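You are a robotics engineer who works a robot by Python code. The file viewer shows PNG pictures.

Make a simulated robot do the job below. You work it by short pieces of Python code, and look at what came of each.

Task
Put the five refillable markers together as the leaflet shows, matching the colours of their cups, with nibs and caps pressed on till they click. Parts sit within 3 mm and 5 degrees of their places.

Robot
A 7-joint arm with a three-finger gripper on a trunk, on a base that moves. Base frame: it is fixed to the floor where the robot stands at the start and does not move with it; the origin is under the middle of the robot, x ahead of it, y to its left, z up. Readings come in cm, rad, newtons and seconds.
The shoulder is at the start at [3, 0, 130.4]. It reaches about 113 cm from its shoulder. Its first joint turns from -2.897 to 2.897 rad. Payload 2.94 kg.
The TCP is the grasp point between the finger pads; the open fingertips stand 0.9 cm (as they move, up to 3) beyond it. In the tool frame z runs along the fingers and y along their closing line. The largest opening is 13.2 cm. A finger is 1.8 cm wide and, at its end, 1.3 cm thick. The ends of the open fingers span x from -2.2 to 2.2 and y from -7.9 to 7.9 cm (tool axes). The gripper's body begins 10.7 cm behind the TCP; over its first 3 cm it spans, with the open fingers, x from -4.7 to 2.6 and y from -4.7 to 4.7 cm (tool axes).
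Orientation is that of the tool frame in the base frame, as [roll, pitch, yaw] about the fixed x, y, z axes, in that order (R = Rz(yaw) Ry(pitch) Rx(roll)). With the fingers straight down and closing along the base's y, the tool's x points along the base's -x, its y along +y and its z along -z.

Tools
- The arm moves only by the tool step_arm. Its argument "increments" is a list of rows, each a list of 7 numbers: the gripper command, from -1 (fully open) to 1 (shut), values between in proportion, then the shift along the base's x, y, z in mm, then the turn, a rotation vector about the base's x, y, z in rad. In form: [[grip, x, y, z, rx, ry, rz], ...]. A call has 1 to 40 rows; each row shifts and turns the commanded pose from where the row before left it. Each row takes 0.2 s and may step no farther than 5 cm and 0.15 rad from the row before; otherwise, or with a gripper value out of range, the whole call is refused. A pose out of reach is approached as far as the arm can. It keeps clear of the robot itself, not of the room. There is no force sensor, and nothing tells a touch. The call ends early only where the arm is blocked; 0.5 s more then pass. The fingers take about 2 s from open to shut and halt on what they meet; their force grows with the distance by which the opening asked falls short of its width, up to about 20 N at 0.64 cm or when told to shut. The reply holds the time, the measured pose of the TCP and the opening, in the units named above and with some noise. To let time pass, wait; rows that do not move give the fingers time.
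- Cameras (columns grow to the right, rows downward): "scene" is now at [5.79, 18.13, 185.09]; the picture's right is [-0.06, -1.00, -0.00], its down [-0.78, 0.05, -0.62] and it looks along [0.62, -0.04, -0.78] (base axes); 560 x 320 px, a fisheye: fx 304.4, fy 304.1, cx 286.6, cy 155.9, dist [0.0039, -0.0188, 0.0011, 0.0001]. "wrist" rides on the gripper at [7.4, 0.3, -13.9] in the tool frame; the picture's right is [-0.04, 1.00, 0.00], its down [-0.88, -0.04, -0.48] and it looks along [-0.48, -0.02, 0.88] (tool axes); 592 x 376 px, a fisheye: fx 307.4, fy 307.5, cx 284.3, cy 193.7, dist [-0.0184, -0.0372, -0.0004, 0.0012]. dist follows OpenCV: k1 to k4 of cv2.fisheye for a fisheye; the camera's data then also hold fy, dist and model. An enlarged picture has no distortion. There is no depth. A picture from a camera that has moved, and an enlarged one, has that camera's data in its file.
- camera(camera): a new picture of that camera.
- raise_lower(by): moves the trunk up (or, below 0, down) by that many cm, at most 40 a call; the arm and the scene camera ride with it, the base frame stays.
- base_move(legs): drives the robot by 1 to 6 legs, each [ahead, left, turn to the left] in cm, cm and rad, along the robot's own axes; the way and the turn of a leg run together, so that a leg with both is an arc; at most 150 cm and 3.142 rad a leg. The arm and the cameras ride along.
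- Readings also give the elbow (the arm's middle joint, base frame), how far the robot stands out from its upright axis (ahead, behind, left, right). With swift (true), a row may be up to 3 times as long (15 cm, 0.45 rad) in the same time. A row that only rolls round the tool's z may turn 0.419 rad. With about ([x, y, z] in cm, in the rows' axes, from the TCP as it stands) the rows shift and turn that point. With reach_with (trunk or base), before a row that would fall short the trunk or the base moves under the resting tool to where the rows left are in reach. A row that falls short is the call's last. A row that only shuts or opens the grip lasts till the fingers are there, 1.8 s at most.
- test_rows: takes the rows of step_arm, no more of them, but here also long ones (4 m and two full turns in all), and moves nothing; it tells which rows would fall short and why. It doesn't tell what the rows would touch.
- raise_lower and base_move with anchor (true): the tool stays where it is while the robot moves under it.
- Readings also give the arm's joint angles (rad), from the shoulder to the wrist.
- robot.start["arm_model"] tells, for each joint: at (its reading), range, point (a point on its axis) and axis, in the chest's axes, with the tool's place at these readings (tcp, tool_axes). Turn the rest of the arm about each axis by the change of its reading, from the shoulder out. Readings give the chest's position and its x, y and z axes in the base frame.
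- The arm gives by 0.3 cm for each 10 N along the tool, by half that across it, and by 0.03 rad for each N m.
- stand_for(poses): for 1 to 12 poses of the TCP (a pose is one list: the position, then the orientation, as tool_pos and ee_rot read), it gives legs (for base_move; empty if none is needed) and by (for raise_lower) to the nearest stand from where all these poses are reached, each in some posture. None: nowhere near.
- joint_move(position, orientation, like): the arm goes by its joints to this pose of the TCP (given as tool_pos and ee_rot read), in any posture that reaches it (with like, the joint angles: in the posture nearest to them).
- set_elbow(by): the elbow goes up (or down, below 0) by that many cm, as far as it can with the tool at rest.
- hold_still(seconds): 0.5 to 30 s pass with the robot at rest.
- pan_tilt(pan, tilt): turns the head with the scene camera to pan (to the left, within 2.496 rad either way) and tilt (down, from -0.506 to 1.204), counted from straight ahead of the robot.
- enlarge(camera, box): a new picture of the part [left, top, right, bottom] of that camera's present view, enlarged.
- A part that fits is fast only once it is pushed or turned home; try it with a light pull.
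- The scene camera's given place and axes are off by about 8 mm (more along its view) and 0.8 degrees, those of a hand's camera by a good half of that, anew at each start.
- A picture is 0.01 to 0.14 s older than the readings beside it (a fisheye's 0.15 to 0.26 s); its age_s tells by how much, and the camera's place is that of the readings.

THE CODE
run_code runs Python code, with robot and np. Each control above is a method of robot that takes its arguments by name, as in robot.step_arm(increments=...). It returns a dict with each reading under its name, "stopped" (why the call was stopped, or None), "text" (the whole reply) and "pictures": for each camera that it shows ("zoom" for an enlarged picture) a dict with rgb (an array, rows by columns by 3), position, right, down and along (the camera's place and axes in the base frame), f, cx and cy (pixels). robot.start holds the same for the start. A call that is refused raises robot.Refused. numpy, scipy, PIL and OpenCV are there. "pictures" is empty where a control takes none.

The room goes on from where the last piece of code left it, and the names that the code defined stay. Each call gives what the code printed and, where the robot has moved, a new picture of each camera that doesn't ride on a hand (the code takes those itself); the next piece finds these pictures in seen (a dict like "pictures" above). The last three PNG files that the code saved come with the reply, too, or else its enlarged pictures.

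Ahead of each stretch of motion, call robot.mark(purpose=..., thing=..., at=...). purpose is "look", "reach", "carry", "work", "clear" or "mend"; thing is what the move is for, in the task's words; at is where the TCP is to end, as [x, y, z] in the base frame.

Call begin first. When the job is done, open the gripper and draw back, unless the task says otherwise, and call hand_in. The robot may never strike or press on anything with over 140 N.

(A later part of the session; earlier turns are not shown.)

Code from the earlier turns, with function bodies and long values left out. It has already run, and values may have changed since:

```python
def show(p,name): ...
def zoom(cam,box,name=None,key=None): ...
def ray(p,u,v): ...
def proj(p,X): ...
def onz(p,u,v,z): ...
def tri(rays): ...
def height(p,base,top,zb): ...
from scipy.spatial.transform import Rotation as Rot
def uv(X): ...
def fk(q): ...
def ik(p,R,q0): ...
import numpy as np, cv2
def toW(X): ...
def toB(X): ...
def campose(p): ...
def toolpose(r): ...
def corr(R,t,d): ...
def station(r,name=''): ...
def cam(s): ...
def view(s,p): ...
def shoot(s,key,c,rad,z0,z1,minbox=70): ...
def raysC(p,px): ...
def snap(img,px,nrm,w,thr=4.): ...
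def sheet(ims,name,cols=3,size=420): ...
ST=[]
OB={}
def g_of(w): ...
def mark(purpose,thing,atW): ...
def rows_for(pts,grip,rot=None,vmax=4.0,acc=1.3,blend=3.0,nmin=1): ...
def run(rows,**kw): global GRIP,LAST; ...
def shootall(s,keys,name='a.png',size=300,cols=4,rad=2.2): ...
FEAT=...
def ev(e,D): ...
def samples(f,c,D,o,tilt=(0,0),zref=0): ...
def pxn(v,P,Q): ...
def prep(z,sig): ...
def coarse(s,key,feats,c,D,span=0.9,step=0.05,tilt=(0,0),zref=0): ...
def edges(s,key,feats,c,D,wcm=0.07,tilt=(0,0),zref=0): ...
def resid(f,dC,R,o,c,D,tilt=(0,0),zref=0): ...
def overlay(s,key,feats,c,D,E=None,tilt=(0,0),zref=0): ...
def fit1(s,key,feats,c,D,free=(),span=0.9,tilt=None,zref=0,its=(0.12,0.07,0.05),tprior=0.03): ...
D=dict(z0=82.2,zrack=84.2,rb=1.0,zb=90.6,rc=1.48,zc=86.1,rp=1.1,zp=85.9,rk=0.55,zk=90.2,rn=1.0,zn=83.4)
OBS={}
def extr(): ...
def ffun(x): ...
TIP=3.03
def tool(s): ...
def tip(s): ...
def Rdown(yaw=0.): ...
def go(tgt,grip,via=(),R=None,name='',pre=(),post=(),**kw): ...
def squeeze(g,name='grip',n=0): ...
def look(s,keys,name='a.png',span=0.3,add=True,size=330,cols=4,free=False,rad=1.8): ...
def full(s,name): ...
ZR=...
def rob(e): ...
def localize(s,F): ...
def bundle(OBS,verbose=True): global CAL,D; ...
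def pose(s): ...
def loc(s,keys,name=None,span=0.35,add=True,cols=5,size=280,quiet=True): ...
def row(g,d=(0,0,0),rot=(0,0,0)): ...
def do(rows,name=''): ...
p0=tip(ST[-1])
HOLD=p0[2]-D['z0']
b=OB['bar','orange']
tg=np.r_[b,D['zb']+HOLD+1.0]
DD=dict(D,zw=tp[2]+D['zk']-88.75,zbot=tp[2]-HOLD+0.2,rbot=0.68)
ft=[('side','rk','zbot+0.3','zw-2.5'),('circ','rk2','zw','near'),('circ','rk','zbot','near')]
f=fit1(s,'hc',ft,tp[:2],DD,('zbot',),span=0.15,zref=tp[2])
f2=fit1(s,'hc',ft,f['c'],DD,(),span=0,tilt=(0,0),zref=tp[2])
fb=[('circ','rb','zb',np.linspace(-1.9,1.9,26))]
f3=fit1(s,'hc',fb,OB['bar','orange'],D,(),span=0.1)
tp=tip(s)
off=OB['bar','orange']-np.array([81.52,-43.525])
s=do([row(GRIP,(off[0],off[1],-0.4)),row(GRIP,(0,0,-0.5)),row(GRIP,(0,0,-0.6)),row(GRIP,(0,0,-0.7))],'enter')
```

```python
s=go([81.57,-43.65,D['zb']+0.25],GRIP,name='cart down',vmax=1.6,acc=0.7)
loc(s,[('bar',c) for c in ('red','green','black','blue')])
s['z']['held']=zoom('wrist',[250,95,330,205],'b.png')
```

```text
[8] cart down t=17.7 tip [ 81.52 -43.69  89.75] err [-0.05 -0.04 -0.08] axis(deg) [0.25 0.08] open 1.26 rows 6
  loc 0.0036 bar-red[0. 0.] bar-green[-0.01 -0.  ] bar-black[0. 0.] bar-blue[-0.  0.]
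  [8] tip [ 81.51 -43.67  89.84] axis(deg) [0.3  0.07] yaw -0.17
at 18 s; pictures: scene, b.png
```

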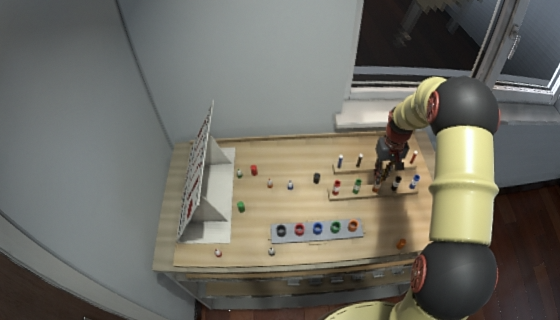

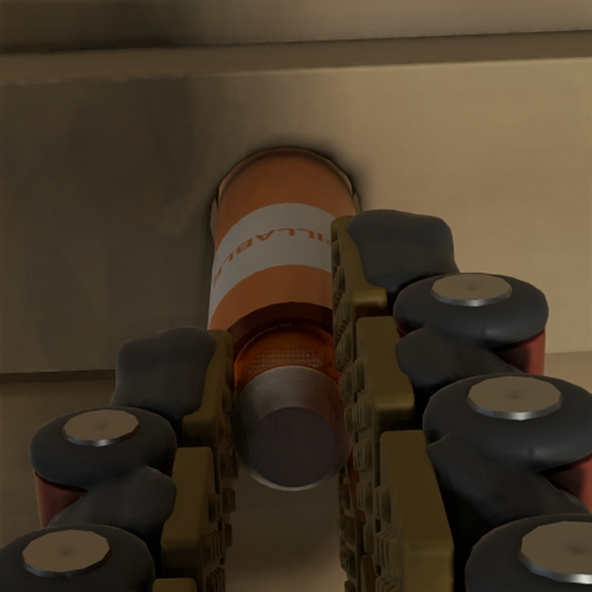

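```python
p0=tip(ST[-1])
mark('clear','orange cartridge',p0+[0,0,TIP+3])
s=do([row(g_of(3.6))],'release cart')
z=zoom('wrist',[250,115,340,205],'b.png'); s['z']['seat']=z
DD=dict(D,zs=90.5)
ft=[('circ','rkt','zs','all')]
b=OB['bar','orange']
loc(s,[('bar',c) for c in ('red','green','black','blue')])
f=fit1(s,'seat',[('circ','rb','zb','all')],b,D,(),span=0.3); print(f['c'],f['rms'])
ims=[overlay(s,'seat',ft+[('circ','rb','zb','all')],f['c'],dict(D,zs=zz)) for zz in (90.3,90.6)]
sheet(ims,'a.png',2,592)
```

```text
[9] release cart t=18.7 tip [ 81.54 -43.68  89.77] open 3.58
  loc 0.003 bar-red[0. 0.] bar-green[-0. -0.] bar-black[ 0. -0.] bar-blue[-0.  0.]
  [9] tip [ 81.52 -43.64  89.89] axis(deg) [0.25 0.1 ] yaw -0.19
[ 81.53 -43.58] 0.0014456385204954173
at 19 s; pictures: scene, b.png, a.png
```

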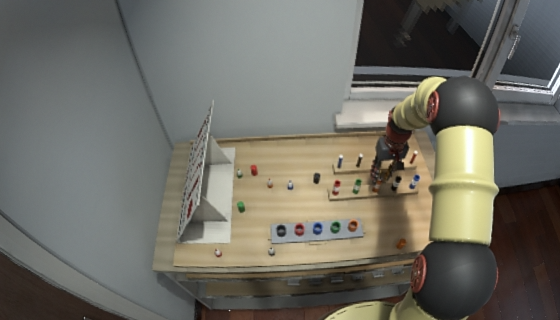

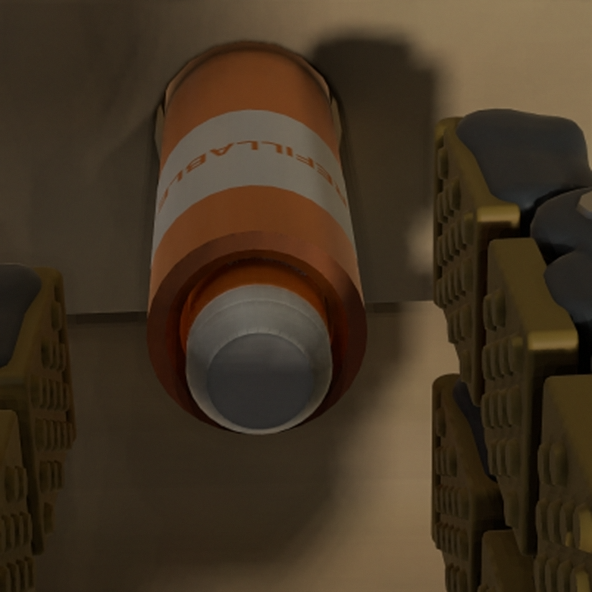

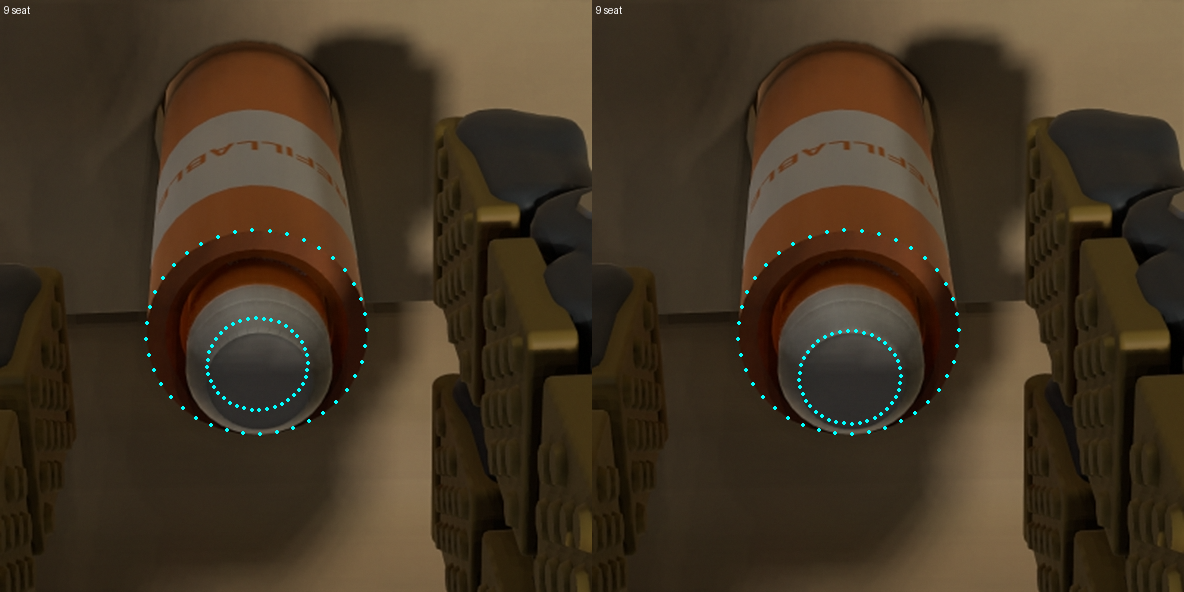

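```python
dl=OB['nib','blue']-np.array([84.77,-13.67]); print(dl)
for k,p in {('nib','green'):[91,4.89],('nib','orange'):[86.08,-6.39],('nib','black'):[59.94,-5.95],('nib','red'):[60.28,11.34],('cap','red'):[91.7,-.62],('cap','green'):[76.41,3.8]}.items(): OB[k]=np.array(p)+dl
OB['cup','red']=2*OB['cup','blue']-OB['cup','green'];OB['cup','black']=3*OB['cup','blue']-2*OB['cup','green']
p0=tip(ST[-1]); k=('nib','orange'); tg=np.r_[OB[k],D['z0']+6]
mark('reach','orange nib',tg+[0,0,TIP])
s=go(tg,GRIP,via=[p0+[0,0,4],np.r_[OB[k]+[-1,-8],93]],name='over orange nib',post=[row(GRIP)])
loc(s,[('nib','blue'),('cap','black'),('bar','red')])
look(s,[('nib','orange'),('nib','blue'),('nib','green'),('cap','red'),('cap','green'),('cap','black')],span=0.8,cols=3,size=400,rad=2.2)
full(s,'b.png')
```

```text
[1.56 0.81]
[10] over orange nib t=22.6 tip [87.78 -5.44 87.06] err [ 0.14  0.14 -0.04] axis(deg) [0.36 0.03] open 3.58 rows 15
  loc 0.0058 nib-blue[0.01 0.01] cap-black[-0.   -0.01] bar-red[0.   0.01]
  [10] tip [87.6  -5.51 87.02] axis(deg) [ 0.15 -0.03] yaw -0.27
('nib', 'orange') [87.73 -5.49] d [0.09 0.09] rms 0.002 50 
('nib', 'blue') [ 86.33 -12.86] d [ 0. -0.] rms 0.0028 50 
('nib', 'green') [92.91  5.88] d [0.34 0.17] rms 0.0024 50 
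('cap', 'red') [94.02 -0.51] d [ 0.75 -0.7 ] rms 0.0235 51 
('cap', 'green') [78.1   4.82] d [0.13 0.21] rms 0.0045 68 
('cap', 'black') [ 88.36 -22.73] d [-0.   -0.01] rms 0.0043 68
at 23 s; pictures: scene, a.png, b.png
```

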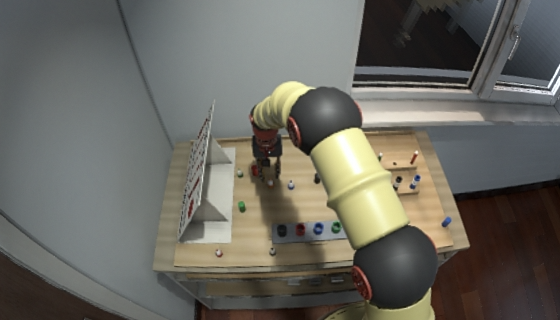

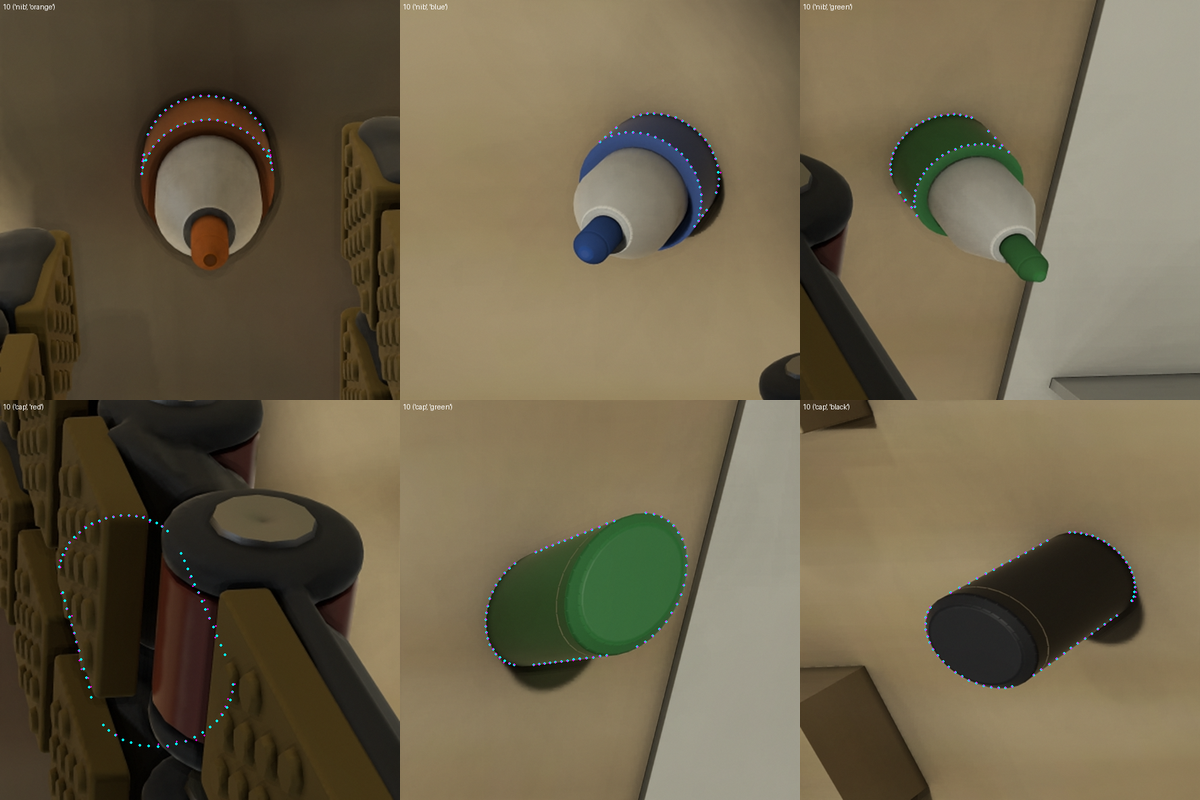

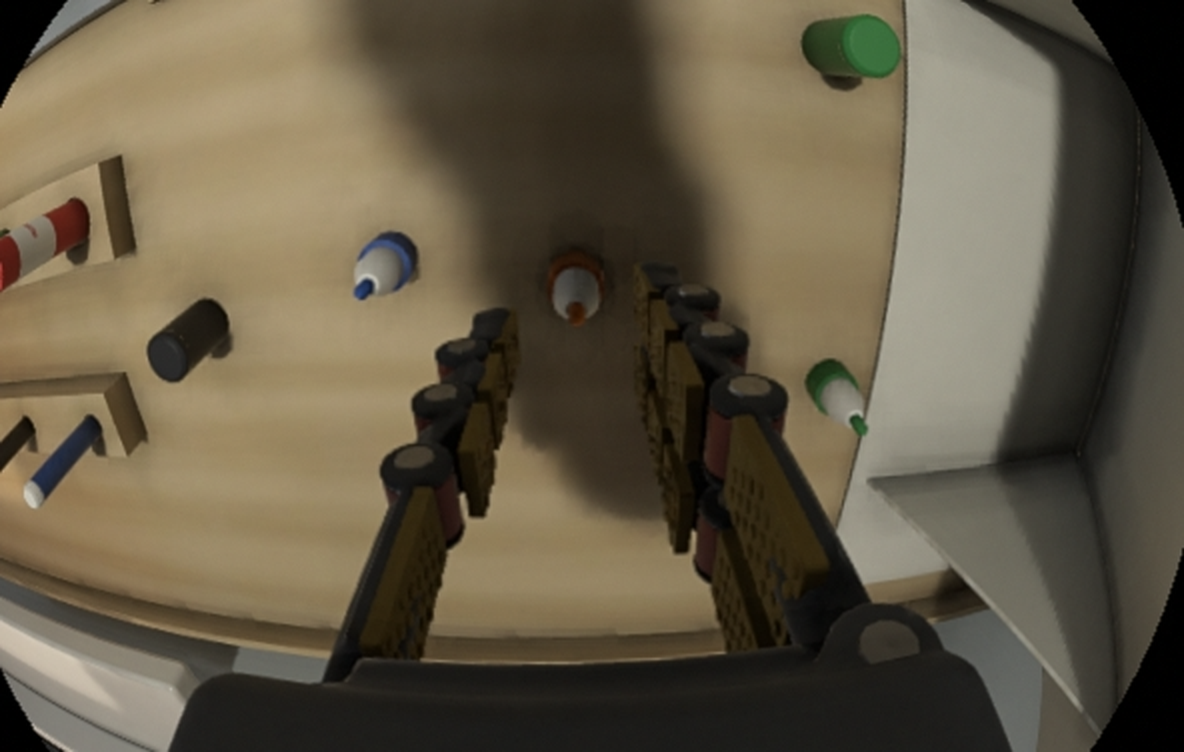

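```python
for k in [('nib','orange'),('nib','green'),('cap','green')]: OB[k]=OBS[10,k]['c']
OB['cap','red']=OB['cap','red']+[0.25,0.15]
bundle(OBS); pose(ST[-1])
k=('nib','orange'); tg=np.r_[OB[k],D['z0']+0.35]; print(tg)
mark('reach','orange nib',tg+[0,0,TIP])
s=go(tg,GRIP,name='at orange nib',vmax=2.2,acc=1.0,post=[row(GRIP)])
loc(s,[('nib','orange'),('nib','blue'),('cap','black'),('nib','green')],'a.png')
z=zoom('wrist',[235,120,345,230],'b.png')
```

```text
CAL [-0.3428 -0.1058 -0.637  -0.0005 -0.0016 -0.0004]
{'z0': 81.029, 'rb': 1.093, 'zb': 89.506, 'rc': 1.587, 'zc': 85.444, 'rp': 1.167, 'zp': 85.023, 'rk': 0.677, 'zk': 89.487, 'rn': 1.091, 'zn': 82.416, 'rk2': 0.685, 'rkt': 0.48, 'zkt': 90.292}
6 [ 0.0923  0.0517 -0.0175 -0.001   0.0019 -0.0007]
7 [-0.1049  0.038  -0.0167  0.0008  0.0011  0.0017]
8 [ 0.0044  0.0225 -0.0331 -0.0011  0.0002 -0.0007]
9 [ 0.0318  0.0286 -0.0651 -0.0015  0.0006 -0.0004]
10 [-0.0134 -0.0656  0.0311  0.0024 -0.0008 -0.0002]
worst [((4, ('cart', 'orange')), 0.015), ((5, ('cap', 'black')), 0.014), ((3, ('cart', 'orange')), 0.013), ((0, ('cart', 'orange')), 0.009)]
  [10] tip [87.69 -5.47 86.99] axis(deg) [0.21 0.01] yaw -0.32
[87.84 -5.44 81.38]
[11] at orange nib t=24.0 tip [87.81 -5.51 81.44] err [-0.03 -0.07  0.06] axis(deg) [ 0.19 -0.06] open 3.58 rows 6
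  loc 0.0051 nib-orange[-0.   -0.01] nib-blue[0.   0.01] cap-black![-0.12  0.2 ] nib-green![-0.19 -0.04]
  [11] tip [87.89 -5.64 81.66] axis(deg) [ 0.38 -0.27] yaw -0.41
at 24 s; pictures: scene, a.png, b.png
```

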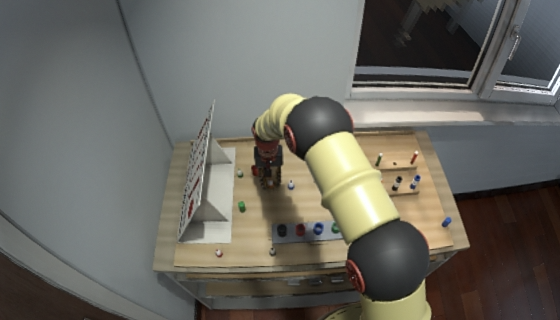

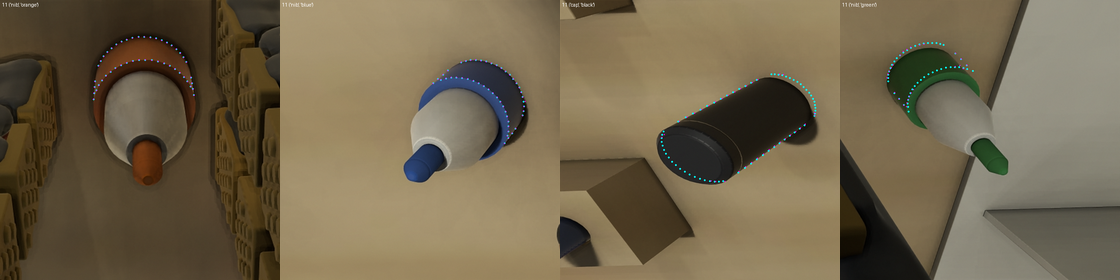

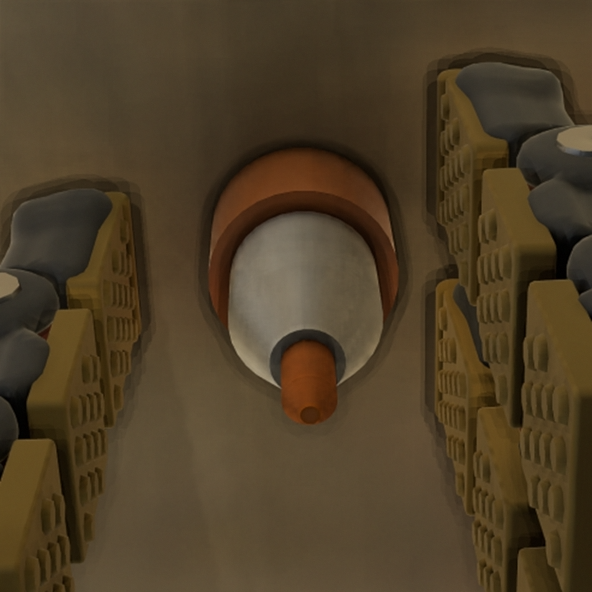

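```python
s=ST[11]; s['d'][:]=0
ims=[]
for k in [('nib','orange'),('nib','blue'),('cap','black'),('nib','green')]:
    f=fit1(s,k,FEAT[k[0]],OB[k],D,(),span=0.5); OBS[11,k]=f; print(k,f['c']-OB[k],f['rms']); ims.append(overlay(s,k,FEAT[k[0]],f['c'],D,f['E']))
sheet(ims,'a.png',4,350)
bundle(OBS); pose(ST[10]); pose(s); print(OB['nib','orange'], s['tt'],ST[10]['tt'])
```

```text
('nib', 'orange') [-0.16  0.12] 0.0047501415770938495
('nib', 'blue') [-0.13  0.22] 0.004504134444125391
('cap', 'black') [-0.15  0.34] 0.010989272160185304
('nib', 'green') [-0.25 -0.04] 0.005733367134390358
CAL [-0.3431 -0.1058 -0.6364 -0.0006 -0.0016 -0.0007]
{'z0': 80.98, 'rb': 1.094, 'zb': 89.467, 'rc': 1.588, 'zc': 85.402, 'rp': 1.168, 'zp': 84.983, 'rk': 0.677, 'zk': 89.448, 'rn': 1.092, 'zn': 82.366, 'rk2': 0.685, 'rkt': 0.48, 'zkt': 90.292}
7 [-0.0967  0.0302 -0.0075  0.001   0.0014  0.0016]
8 [ 0.0139  0.0113 -0.0181 -0.0009  0.0004 -0.0008]
9 [ 0.0413  0.0175 -0.0502 -0.0013  0.0008 -0.0004]
10 [ 0.051  -0.0912  0.0735  0.0029 -0.0016 -0.0006]
11 [-0.0791  0.0974 -0.1392 -0.0027 -0.0001  0.0007]
worst [((4, ('cart', 'orange')), 0.015), ((5, ('cap', 'black')), 0.014), ((3, ('cart', 'orange')), 0.013), ((0, ('cart', 'orange')), 0.009)]
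  [10] tip [87.68 -5.42 86.94] axis(deg) [ 0.19 -0.05] yaw -0.31
  [11] tip [87.87 -5.59 81.63] axis(deg) [ 0.35 -0.06] yaw -0.3
[87.83 -5.4 ] [88.09 -5.29 84.47] [87.73 -5.24 90.06]
at 24 s; pictures: a.png
```

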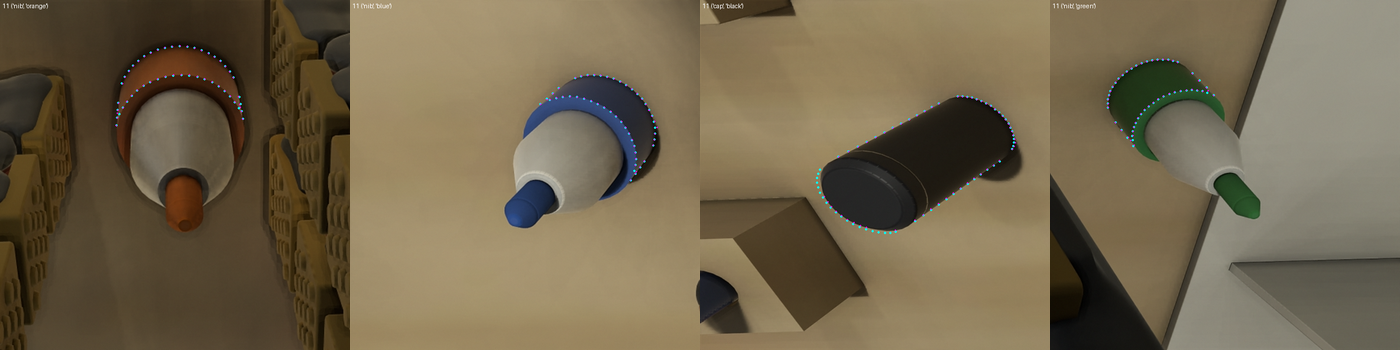

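```python
r=robot.hold_still(seconds=0.5); s=station(r,'rest'); print(r['time'],s['full']['age_s'],tip(s),s['tt'])
for k in [('nib','orange'),('nib','blue'),('cap','black'),('nib','green')]:
    shoot(s,k,OB[k],1.8,*ZR[k[0]],minbox=50)
    f=fit1(s,k,FEAT[k[0]],OB[k],D,(),span=0.5); OBS[s['id'],k]=f; print(k,f['c']-OB[k],f['rms'])
for key in [key for key in OBS if key[0] in (11,) or key==(5,('cap','black'))]: OBS.pop(key)
bundle(OBS); pose(ST[10]); pose(s); print(OB['nib','orange'])
z=zoom('wrist',[235,120,345,230],'b.png')
```

```text
24.5 0.197 [87.81 -5.52 81.44] [88.1  -5.29 84.48]
('nib', 'orange') [-0.01  0.07] 0.0018331918405579892
('nib', 'blue') [-0.01  0.04] 0.002075955990203335
('cap', 'black') [0.02 0.01] 0.005123803651449488
('nib', 'green') [-0.01  0.11] 0.0025624079500758176
CAL [-0.3427 -0.1063 -0.6355 -0.0004 -0.0014 -0.0006]
{'z0': 81.009, 'rb': 1.094, 'zb': 89.493, 'rc': 1.587, 'zc': 85.43, 'rp': 1.169, 'zp': 85.004, 'rk': 0.677, 'zk': 89.477, 'rn': 1.093, 'zn': 82.397, 'rk2': 0.685, 'rkt': 0.48, 'zkt': 90.292}
7 [-0.099   0.0356 -0.0184  0.0008  0.0012  0.0015]
8 [ 0.0117  0.0183 -0.0324 -0.0011  0.0003 -0.0009]
9 [ 0.039   0.0244 -0.0644 -0.0015  0.0006 -0.0005]
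10 [ 0.0265 -0.0742  0.019   0.0026 -0.0007 -0.0003]
12 [-0.0633  0.0168  0.0153 -0.0003 -0.0001  0.0013]
worst [((4, ('cart', 'orange')), 0.015), ((3, ('cart', 'orange')), 0.013), ((0, ('cart', 'green')), 0.01), ((2, ('cart', 'blue')), 0.01)]
  [10] tip [87.67 -5.42 86.99] axis(deg) [0.2  0.02] yaw -0.3
  [12] tip [87.83 -5.58 81.44] axis(deg) [ 0.26 -0.  ] yaw -0.32
[87.84 -5.39]
at 24 s; pictures: scene, b.png
```

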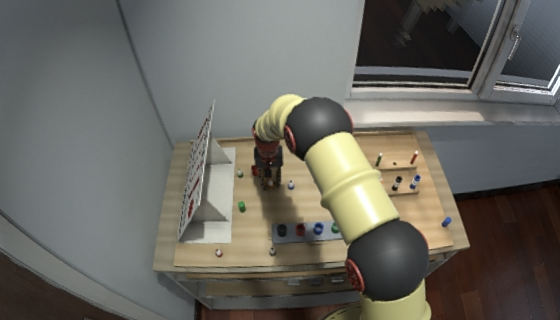

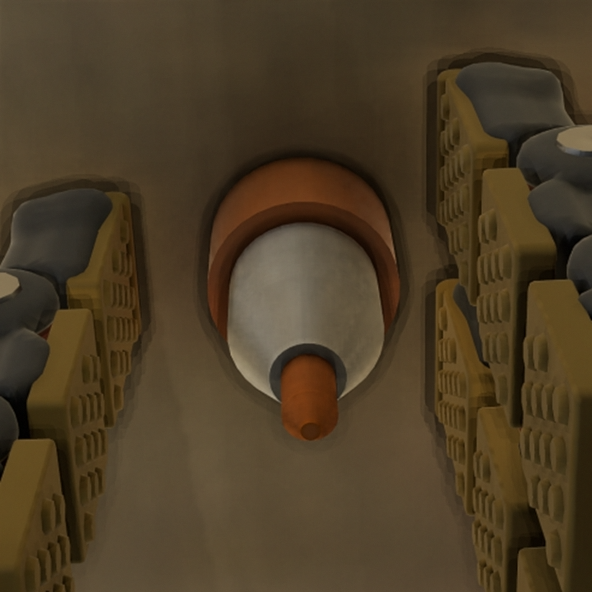

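```python
D['zkt']=D['zk']+0.73
g=g_of(1.3)
s=do([row(g,(0,0.16,-0.05)),row(g),row(g)],'grip nib')
loc(s,[('nib','blue'),('cap','black'),('nib','green')])
k=('nib','orange'); shoot(s,k,OB[k],1.8,*ZR['nib'],minbox=50)
f=fit1(s,k,FEAT['nib'],OB[k],D,(),span=0.3); print(f['c'],f['rms']); HOLD=tip(s)[2]-D['z0']; print(HOLD)
sheet([overlay(s,k,FEAT['nib'],f['c'],D,f['E'])],'a.png',1,592)
s['z']['held']=zoom('wrist',[235,120,345,230],'b.png')
```

```text
[13] grip nib t=25.1 tip [87.99 -5.32 81.55] open 2.08
  loc 0.003 nib-blue[0. 0.] cap-black[ 0.   -0.01] nib-green[-0. -0.]
  [13] tip [87.84 -5.45 81.44] axis(deg) [-0.02 -0.07] yaw -0.33
[87.84 -5.39] 0.0022392329700500696
0.4342720919370606
at 25 s; pictures: scene, a.png, b.png
```

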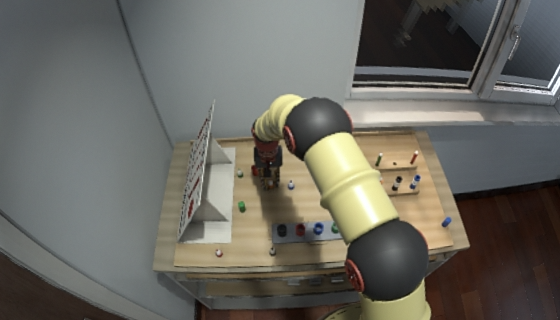

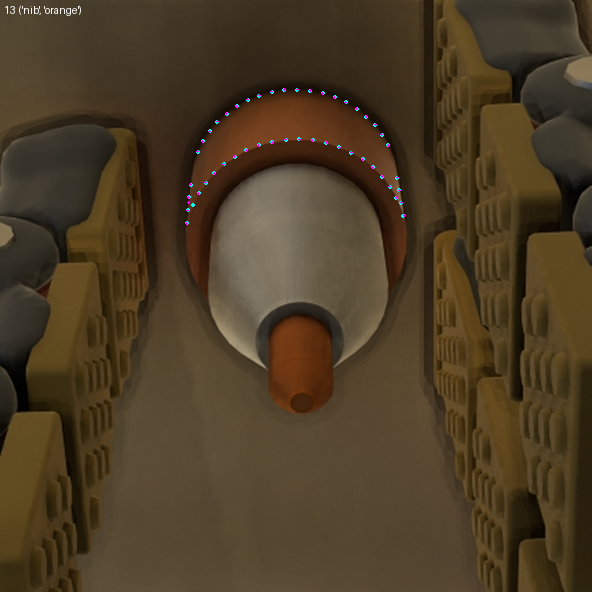

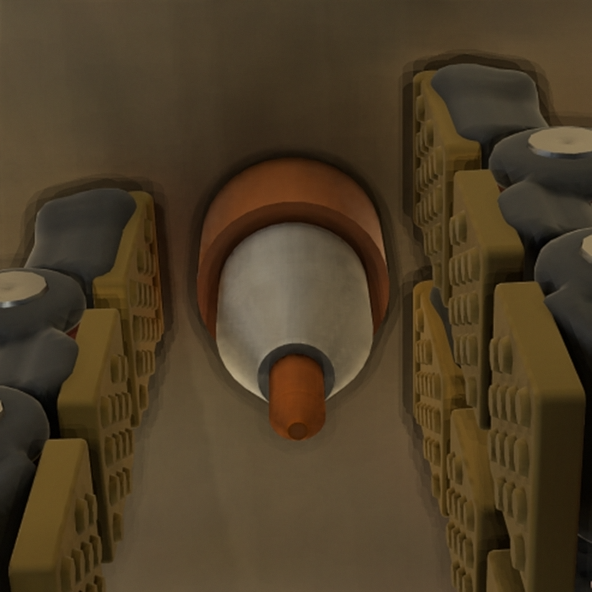

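```python
def Z(n=2): return [row(GRIP)]*n
p0=tip(ST[-1]); b=np.array([81.53,-43.58]); b=OB['bar','orange']; ZCT=D['zb']+1.13
tg=np.r_[b+[0,-0.05],ZCT+HOLD+0.5]
mark('carry','orange nib',tg+[0,0,TIP])
s=go(tg,GRIP,via=[p0+[0,0,7],np.r_[p0[:2]+[-1,-9],94],np.r_[b+[0.3,2],94]],name='nib over barrel',pre=Z(1),post=Z(3))
loc(s,[('bar',c) for c in ('red','green','black','blue')]+[('cart','blue')])
s['z']['held']=zoom('wrist',[245,110,335,215],'b.png')
zoom('scene',[360,155,395,200],'c.png');
```

```text
[14] nib over barrel t=29.6 tip [ 81.76 -43.24  91.5 ] err [ 0.16  0.4  -0.06] axis(deg) [0.34 0.25] open 2.08 rows 19
  loc 0.0051 bar-red[ 0. -0.] bar-green[0.   0.01] bar-black[-0.  0.] bar-blue[ 0. -0.] cart-blue[-0.01 -0.01]
  [14] tip [ 81.71 -43.57  91.53] axis(deg) [0.36 0.22] yaw -0.3
at 30 s; pictures: scene, b.png, c.png
```

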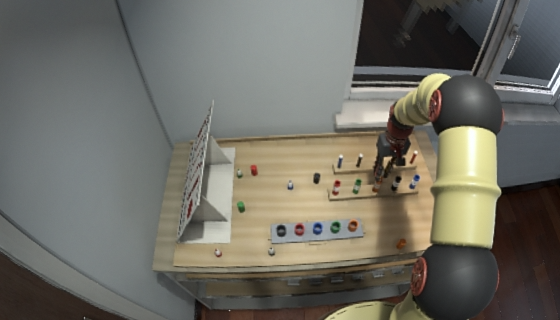

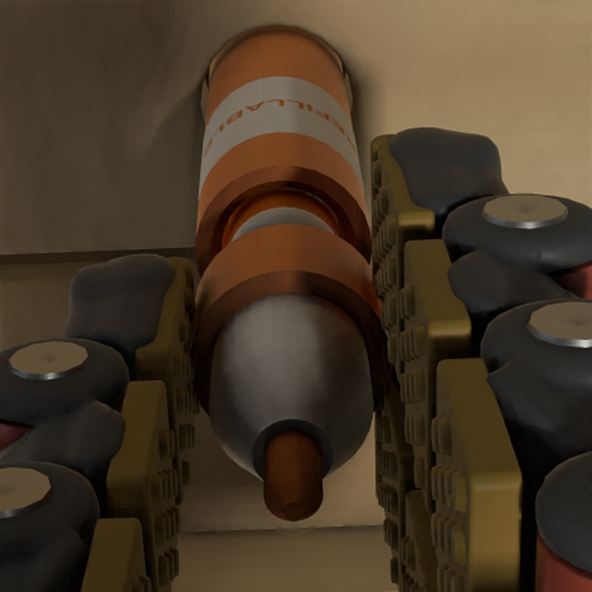

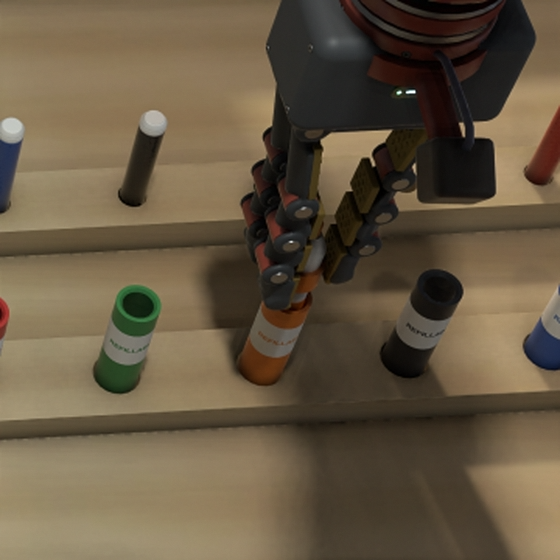

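```python
def nibfit(s,b,name='a.png',free=False,zb_=None):
    tp=tip(s); z=shoot(s,'hn',tp[:2],1.4,D['zb']-0.3,tp[2]+1.5,minbox=40)
    DD=dict(D,zlo=tp[2]-HOLD if zb_ is None else zb_); DD['hn']=D['zn']-D['z0']
    ft=[('circ','rn','zlo','near'),('circ','rn','zlo+hn','near')]
    f=fit1(s,'hn',ft,tp[:2]+[0,0.05],DD,(),span=0.2)
    fb=[('circ','rb','zb','near'),('side','rb','zrack+0.5','zb-2.5')]
    f3=fit1(s,'hn',fb,b,D,(),span=0.15)
    print('nib',f['c'],'rel tip',f['c']-tp[:2],'zlo',round(DD['zlo'],2),round(f['rms'],4),'| barrel',f3['c'],round(f3['rms'],4),'| need',f3['c']-f['c'])
    if name: sheet([overlay(s,'hn',ft,f['c'],DD,f['E']),overlay(s,'hn',fb,f3['c'],D,f3['E'])],name,2,500)
    return f3['c']-f['c']
off=nibfit(ST[-1],OB['bar','orange'])
```

```text
nib [ 81.73 -43.54] rel tip [0.02 0.03] zlo 91.09 0.0029 | barrel [ 81.58 -43.56] 0.0039 | need [-0.15 -0.02]
at 30 s; pictures: a.png
```

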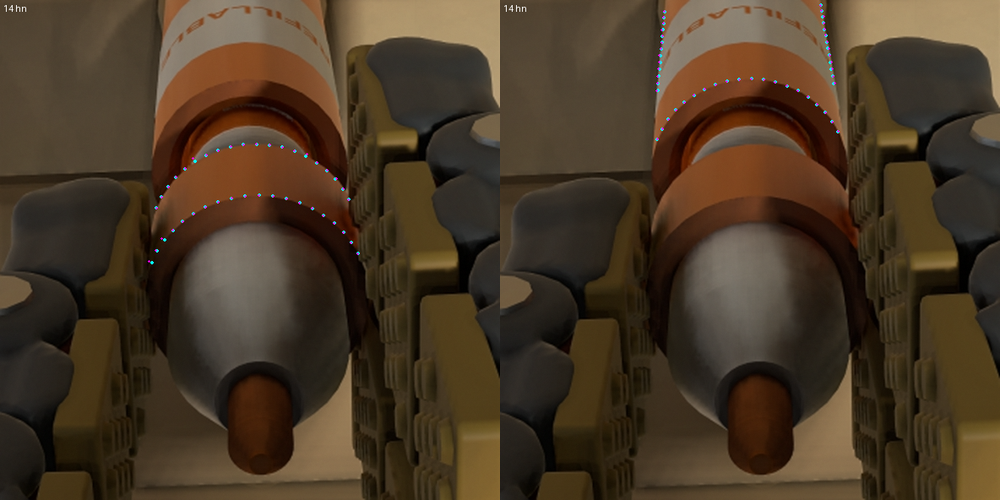

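```python
mark('carry','orange nib',[*OB['bar','orange'],D['zb']+HOLD+TIP])
s=do([row(GRIP,(off[0],off[1],-0.25)),row(GRIP,(0,0,-0.4)),row(GRIP,(0,0,-0.4))]+Z(3),'nib on')
BARS=[('bar',c) for c in ('red','green','black','blue')]
loc(s,BARS); off=nibfit(s,OB['bar','orange'])
```

```text
[15] nib on t=30.9 tip [ 81.66 -43.36  90.44] open 2.08
  loc 0.0044 bar-red[-0.   -0.01] bar-green[0.01 0.01] bar-black[ 0. -0.] bar-blue[-0.  0.]
  [15] tip [ 81.59 -43.46  90.45] axis(deg) [0.33 0.28] yaw -0.26
nib [ 81.61 -43.43] rel tip [0.02 0.03] zlo 90.01 0.0036 | barrel [ 81.58 -43.57] 0.0046 | need [-0.03 -0.14]
at 31 s; pictures: scene, a.png
```

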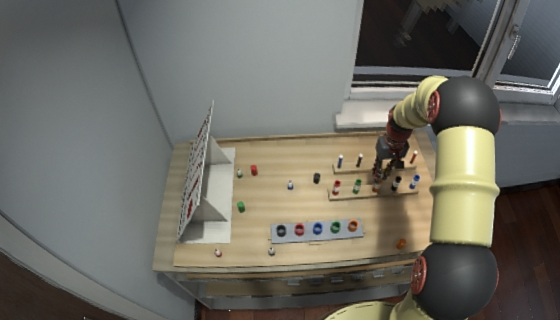

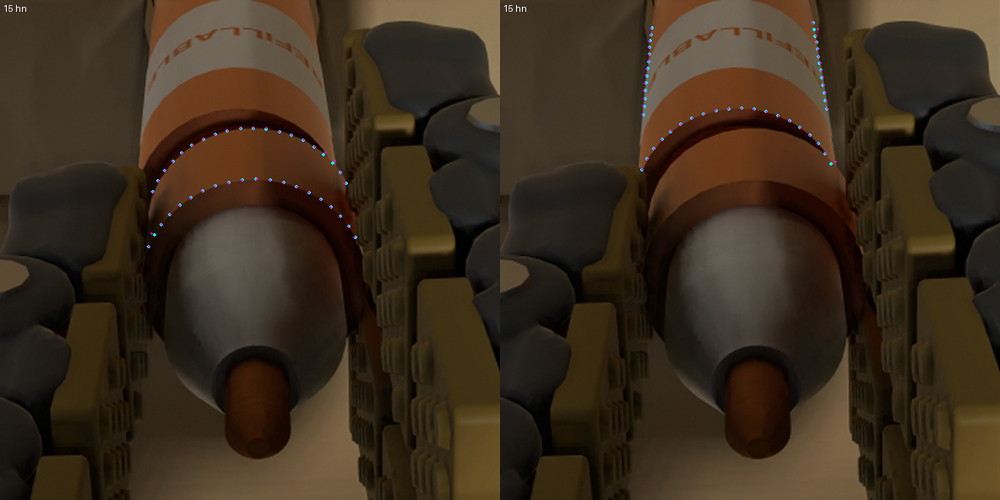

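```python
mark('work','orange nib',[*OB['bar','orange'],D['zb']+HOLD+TIP])
s=do([row(GRIP,(-0.02,-0.12,-0.1)),row(GRIP,(0,0,-0.25)),row(GRIP,(0,0,-0.25)),row(GRIP,(0,0,-0.22))]+Z(3),'nib press')
loc(s,BARS); off=nibfit(s,OB['bar','orange']); print('commanded zlo',90.01-0.82,'seat',D['zb'],s['tt'])
```

```text
[16] nib press t=32.4 tip [ 81.55 -43.6   90.01] open 2.08
  loc 0.0046 bar-red[-0. -0.] bar-green[0.01 0.01] bar-black[-0. -0.] bar-blue[-0.  0.]
  [16] tip [ 81.58 -43.63  89.91] axis(deg) [0.3  0.13] yaw -0.25
nib [ 81.6  -43.61] rel tip [0.02 0.02] zlo 89.48 0.0086 | barrel [ 81.58 -43.58] 0.0081 | need [-0.02  0.02]
commanded zlo 89.19000000000001 seat 89.49321057666201 [ 81.65 -43.43  92.91]
at 32 s; pictures: scene, a.png
```

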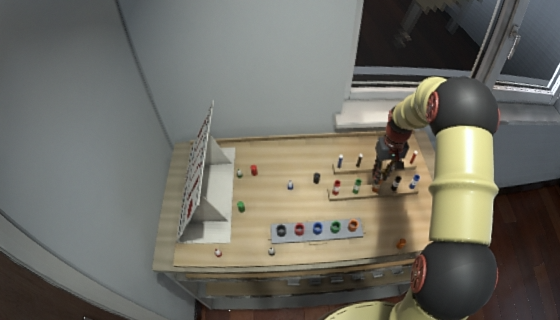

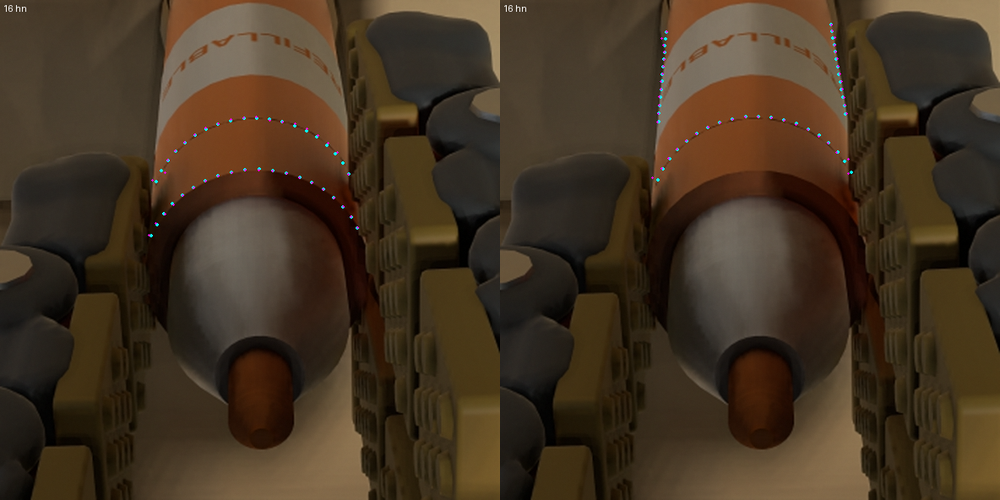

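```python
s=do([row(GRIP,(0,0,-0.22)),row(GRIP,(0,0,-0.22))]+Z(3),'nib press more')
loc(s,BARS); off=nibfit(s,OB['bar','orange']); print('commanded zlo',90.01-0.82-0.44,'seat',D['zb'],s['tt'])
```

```text
[17] nib press more t=33.5 tip [ 81.7  -43.56  89.99] open 2.08
  loc 0.004 bar-red[0. 0.] bar-green[-0. -0.] bar-black[0. 0.] bar-blue[-0. -0.]
  [17] tip [ 81.66 -43.59  89.88] axis(deg) [0.43 0.2 ] yaw -0.25
nib [ 81.69 -43.57] rel tip [0.02 0.02] zlo 89.45 0.0115 | barrel [ 81.65 -43.56] 0.0068 | need [-0.04  0.01]
commanded zlo 88.75000000000001 seat 89.49321057666201 [ 81.86 -43.48  93.  ]
at 34 s; pictures: scene, a.png
```

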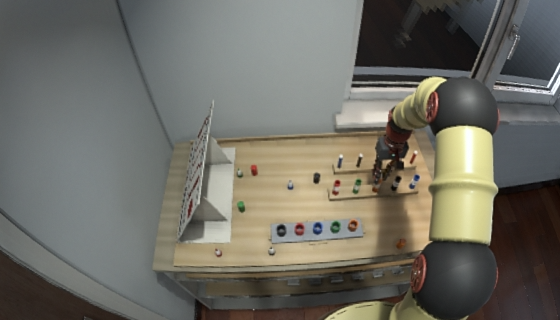

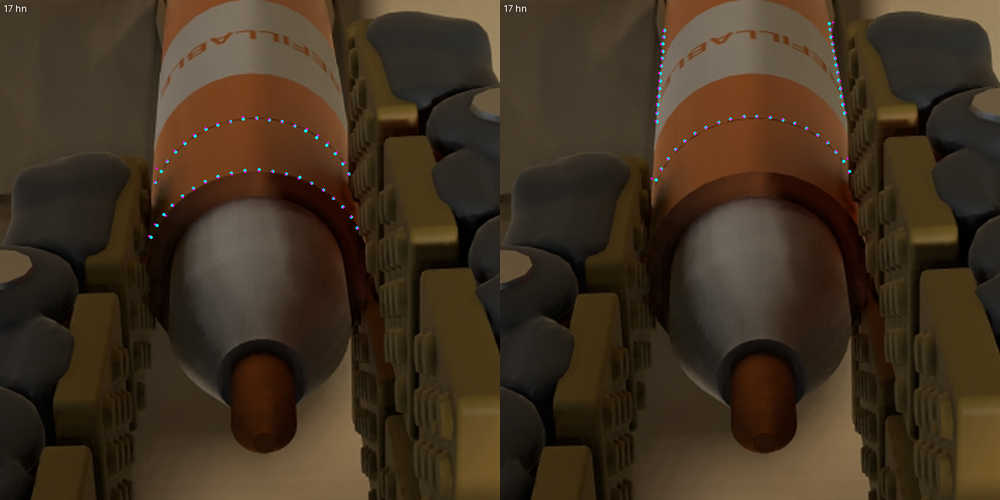

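```python
mark('work','orange nib',[*OB['bar','orange'],D['zb']+HOLD+TIP+0.5])
s=do([row(GRIP,(0,0,0.5)),row(GRIP,(0,0,0.45)),row(GRIP,(0,0,0.3))]+Z(3),'nib pull')
loc(s,BARS); s['z']['held']=zoom('wrist',[245,110,335,215],'b.png')
```

```text
[18] nib pull t=34.8 tip [ 81.59 -43.64  90.46] open 2.08
  loc 0.0033 bar-red[-0. -0.] bar-green[0. 0.] bar-black[ 0. -0.] bar-blue[-0.  0.]
  [18] tip [ 81.55 -43.65  90.49] axis(deg) [0.34 0.33] yaw -0.27
at 35 s; pictures: scene, b.png
```

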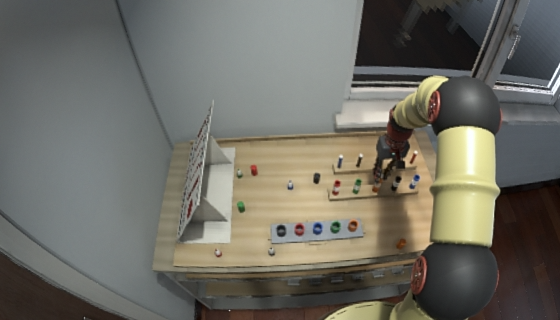

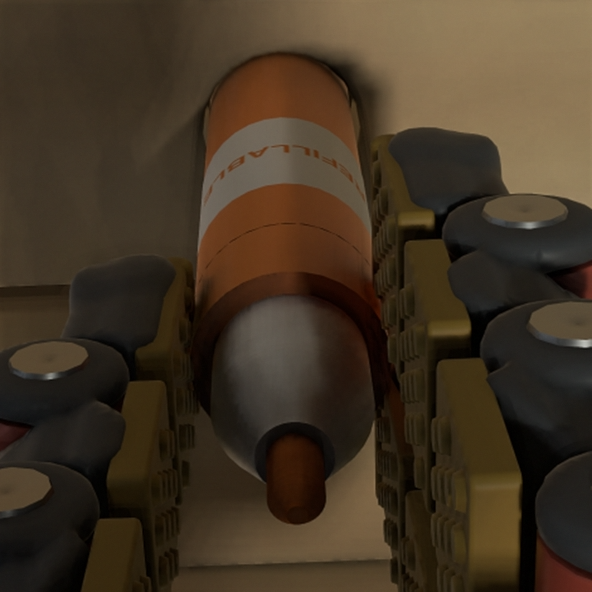

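```python
p0=tip(ST[-1])
mark('clear','orange nib',[*OB['bar','orange'],D['zb']+HOLD+TIP])
s=do([row(GRIP,(0.02,0.05,-0.3)),row(GRIP,(0,0,-0.27)),row(GRIP),row(g_of(3.8))],'release nib')
loc(s,BARS,add=False)
p0=tip(s); k=('cap','orange'); tg=np.r_[OB[k],D['zp']+1.5]
mark('reach','orange cap',tg+[0,0,TIP])
s=go(tg,GRIP,via=[p0+[0,0,6.5],np.r_[OB[k]+[4,1],93]],name='over orange cap',pre=Z(1),post=Z(3),blend=2.5)
loc(s,[('cap','orange'),('cap','blue'),('cup','orange'),('cup','green'),('cup','blue')],'a.png')
full(s,'b.png')
```

```text
[19] release nib t=36.1 tip [ 81.52 -43.43  89.99] open 3.79
  loc 0.0041 bar-red[-0. -0.] bar-green[0. 0.] bar-black[0. 0.] bar-blue[-0. -0.]
  [19] tip [ 81.47 -43.57  89.85] axis(deg) [0.17 0.31] yaw -0.26
[20] over orange cap t=39.2 tip [ 59.33 -48.01  86.54] err [-0.08  0.09  0.03] axis(deg) [0.24 0.42] open 3.79 rows 15
  loc 0.0043 cap-orange[0. 0.] cap-blue[ 0. -0.] cup-orange[-0.01 -0.  ] cup-green[-0.01 -0.01] cup-blue[0.01 0.01]
  [20] tip [ 59.52 -48.11  86.58] axis(deg) [0.47 0.36] yaw -0.27
at 39 s; pictures: scene, a.png, b.png
```

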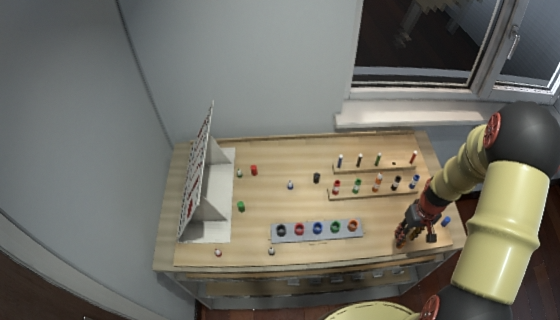

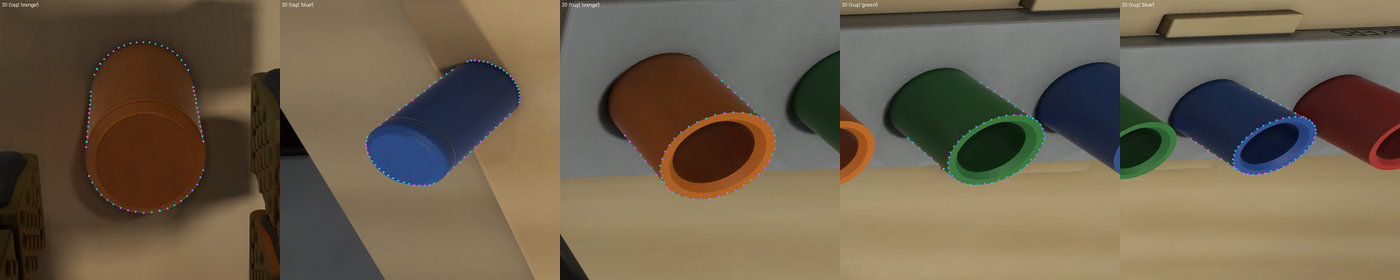

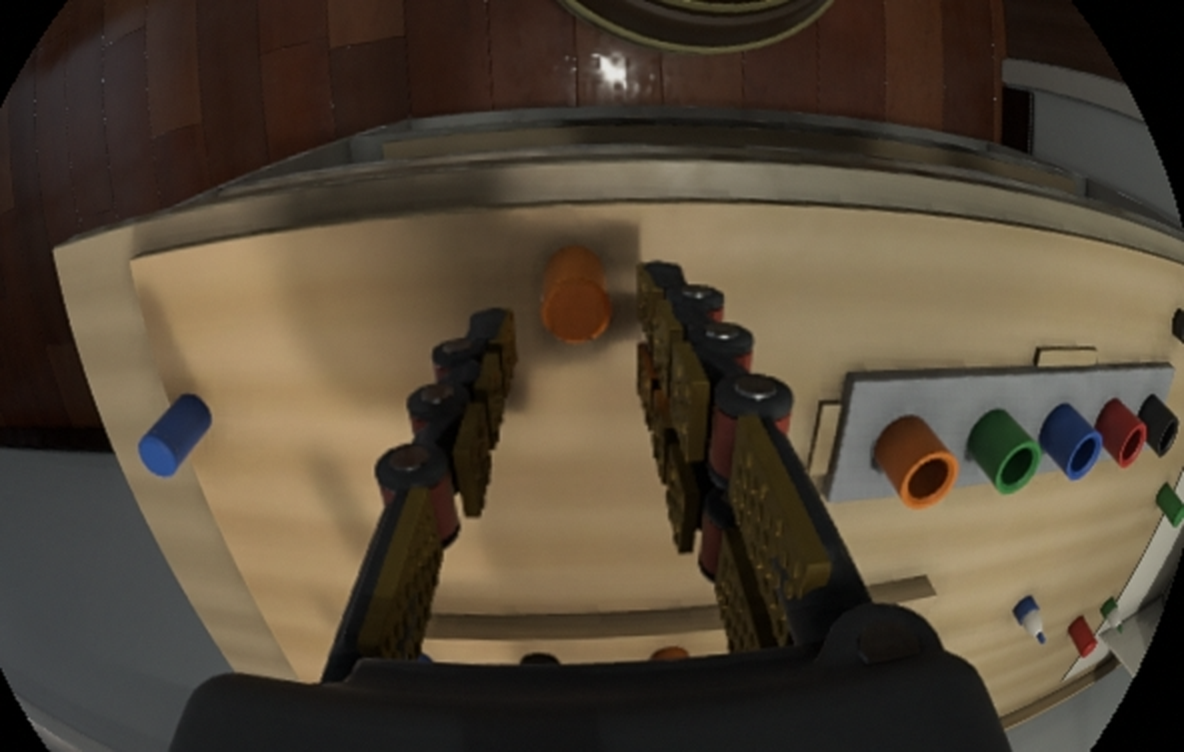

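```python
k=('cap','orange'); tg=np.r_[OB[k],D['z0']+1.5]
mark('reach','orange cap',tg+[0,0,TIP])
Rl=Rot.from_rotvec([np.radians(0.05),np.radians(-0.1),0]).as_matrix()@Rdown()
s=go(tg,GRIP,name='at orange cap',R=Rl,vmax=2.2,acc=1.0,post=Z(3))
loc(s,[('cap','orange'),('cap','blue'),('cup','orange'),('cup','green'),('cup','blue')]); print(OB[k]-tip(s)[:2])
z=zoom('wrist',[235,120,345,230],'b.png')
```

```text
[21] at orange cap t=40.7 tip [ 59.29 -48.09  82.42] err [-0.12  0.01 -0.09] axis(deg) [ 0.08 -0.09] open 3.79 rows 7
  loc 0.0042 cap-orange[0. 0.] cap-blue[ 0. -0.] cup-orange[-0.  0.] cup-green[-0.01 -0.  ] cup-blue[0.01 0.  ]
  [21] tip [ 59.44 -48.1   82.46] axis(deg) [ 0.2  -0.05] yaw 0.23
[-0.03  0.  ]
at 41 s; pictures: scene, b.png
```

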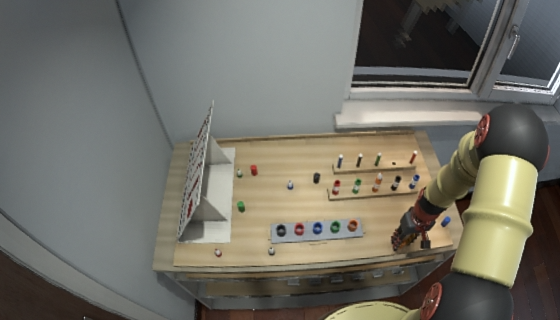

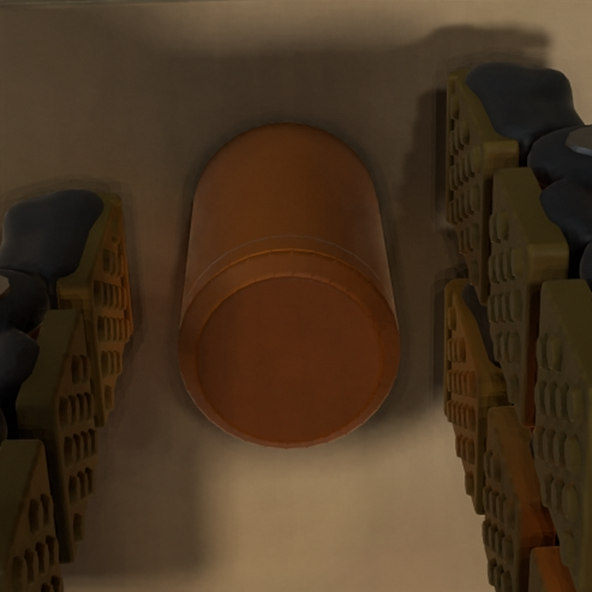

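```python
v=view(ST[10],ST[10]['z']['nib','green']); o,d=ray(v,243*592/400,279*592/400); c=OB['nib','green']; t=((c-o[:2])@d[:2])/(d[:2]@d[:2]); HN=(o+t*d)[2]-D['z0']; print('nib height',HN)
HN=max(HN,4.2)
s=do([row(g_of(1.4)),row(g_of(1.4))],'grip cap')
loc(s,[('cap','blue'),('cup','orange'),('cup','green'),('cup','blue')]); HOLD=tip(s)[2]-D['z0']; print(HOLD)
assert 2.0<s['open']<2.5
p0=tip(s); b=OB['bar','orange']; tg=np.r_[b+[-0.05,0],D['zb']+HN+0.4+HOLD]
mark('carry','orange cap',tg+[0,0,TIP])
s=go(tg,GRIP,via=[p0+[0,0,5],np.r_[b+[-9,-2],tg[2]+1.2],np.r_[b+[-0.5,0],tg[2]+1.2]],name='cap over nib',post=Z(3))
loc(s,BARS+[('cart','blue')])
s['z']['held']=zoom('wrist',[245,100,335,215],'b.png')
zoom('scene',[360,150,400,200],'c.png');
```

```text
nib height 4.663007945749683
[22] grip cap t=42.3 tip [ 59.29 -48.07  82.45] open 2.25
  loc 0.0036 cap-blue[ 0. -0.] cup-orange[-0.  0.] cup-green[-0.01 -0.01] cup-blue[0.01 0.  ]
  [22] tip [ 59.44 -48.11  82.48] axis(deg) [ 0.13 -0.01] yaw 0.21
1.4738809083810338
[23] cap over nib t=45.2 tip [ 81.62 -43.43  96.05] err [0.07 0.15 0.02] axis(deg) [0.04 0.06] open 2.25 rows 14
  loc 0.0044 bar-red[0. 0.] bar-green[0. 0.] bar-black[0. 0.] bar-blue[ 0. -0.] cart-blue[-0.01 -0.01]
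  [23] tip [ 81.53 -43.55  95.99] axis(deg) [-0.01 -0.  ] yaw 0.21
at 45 s; pictures: scene, b.png, c.png
```

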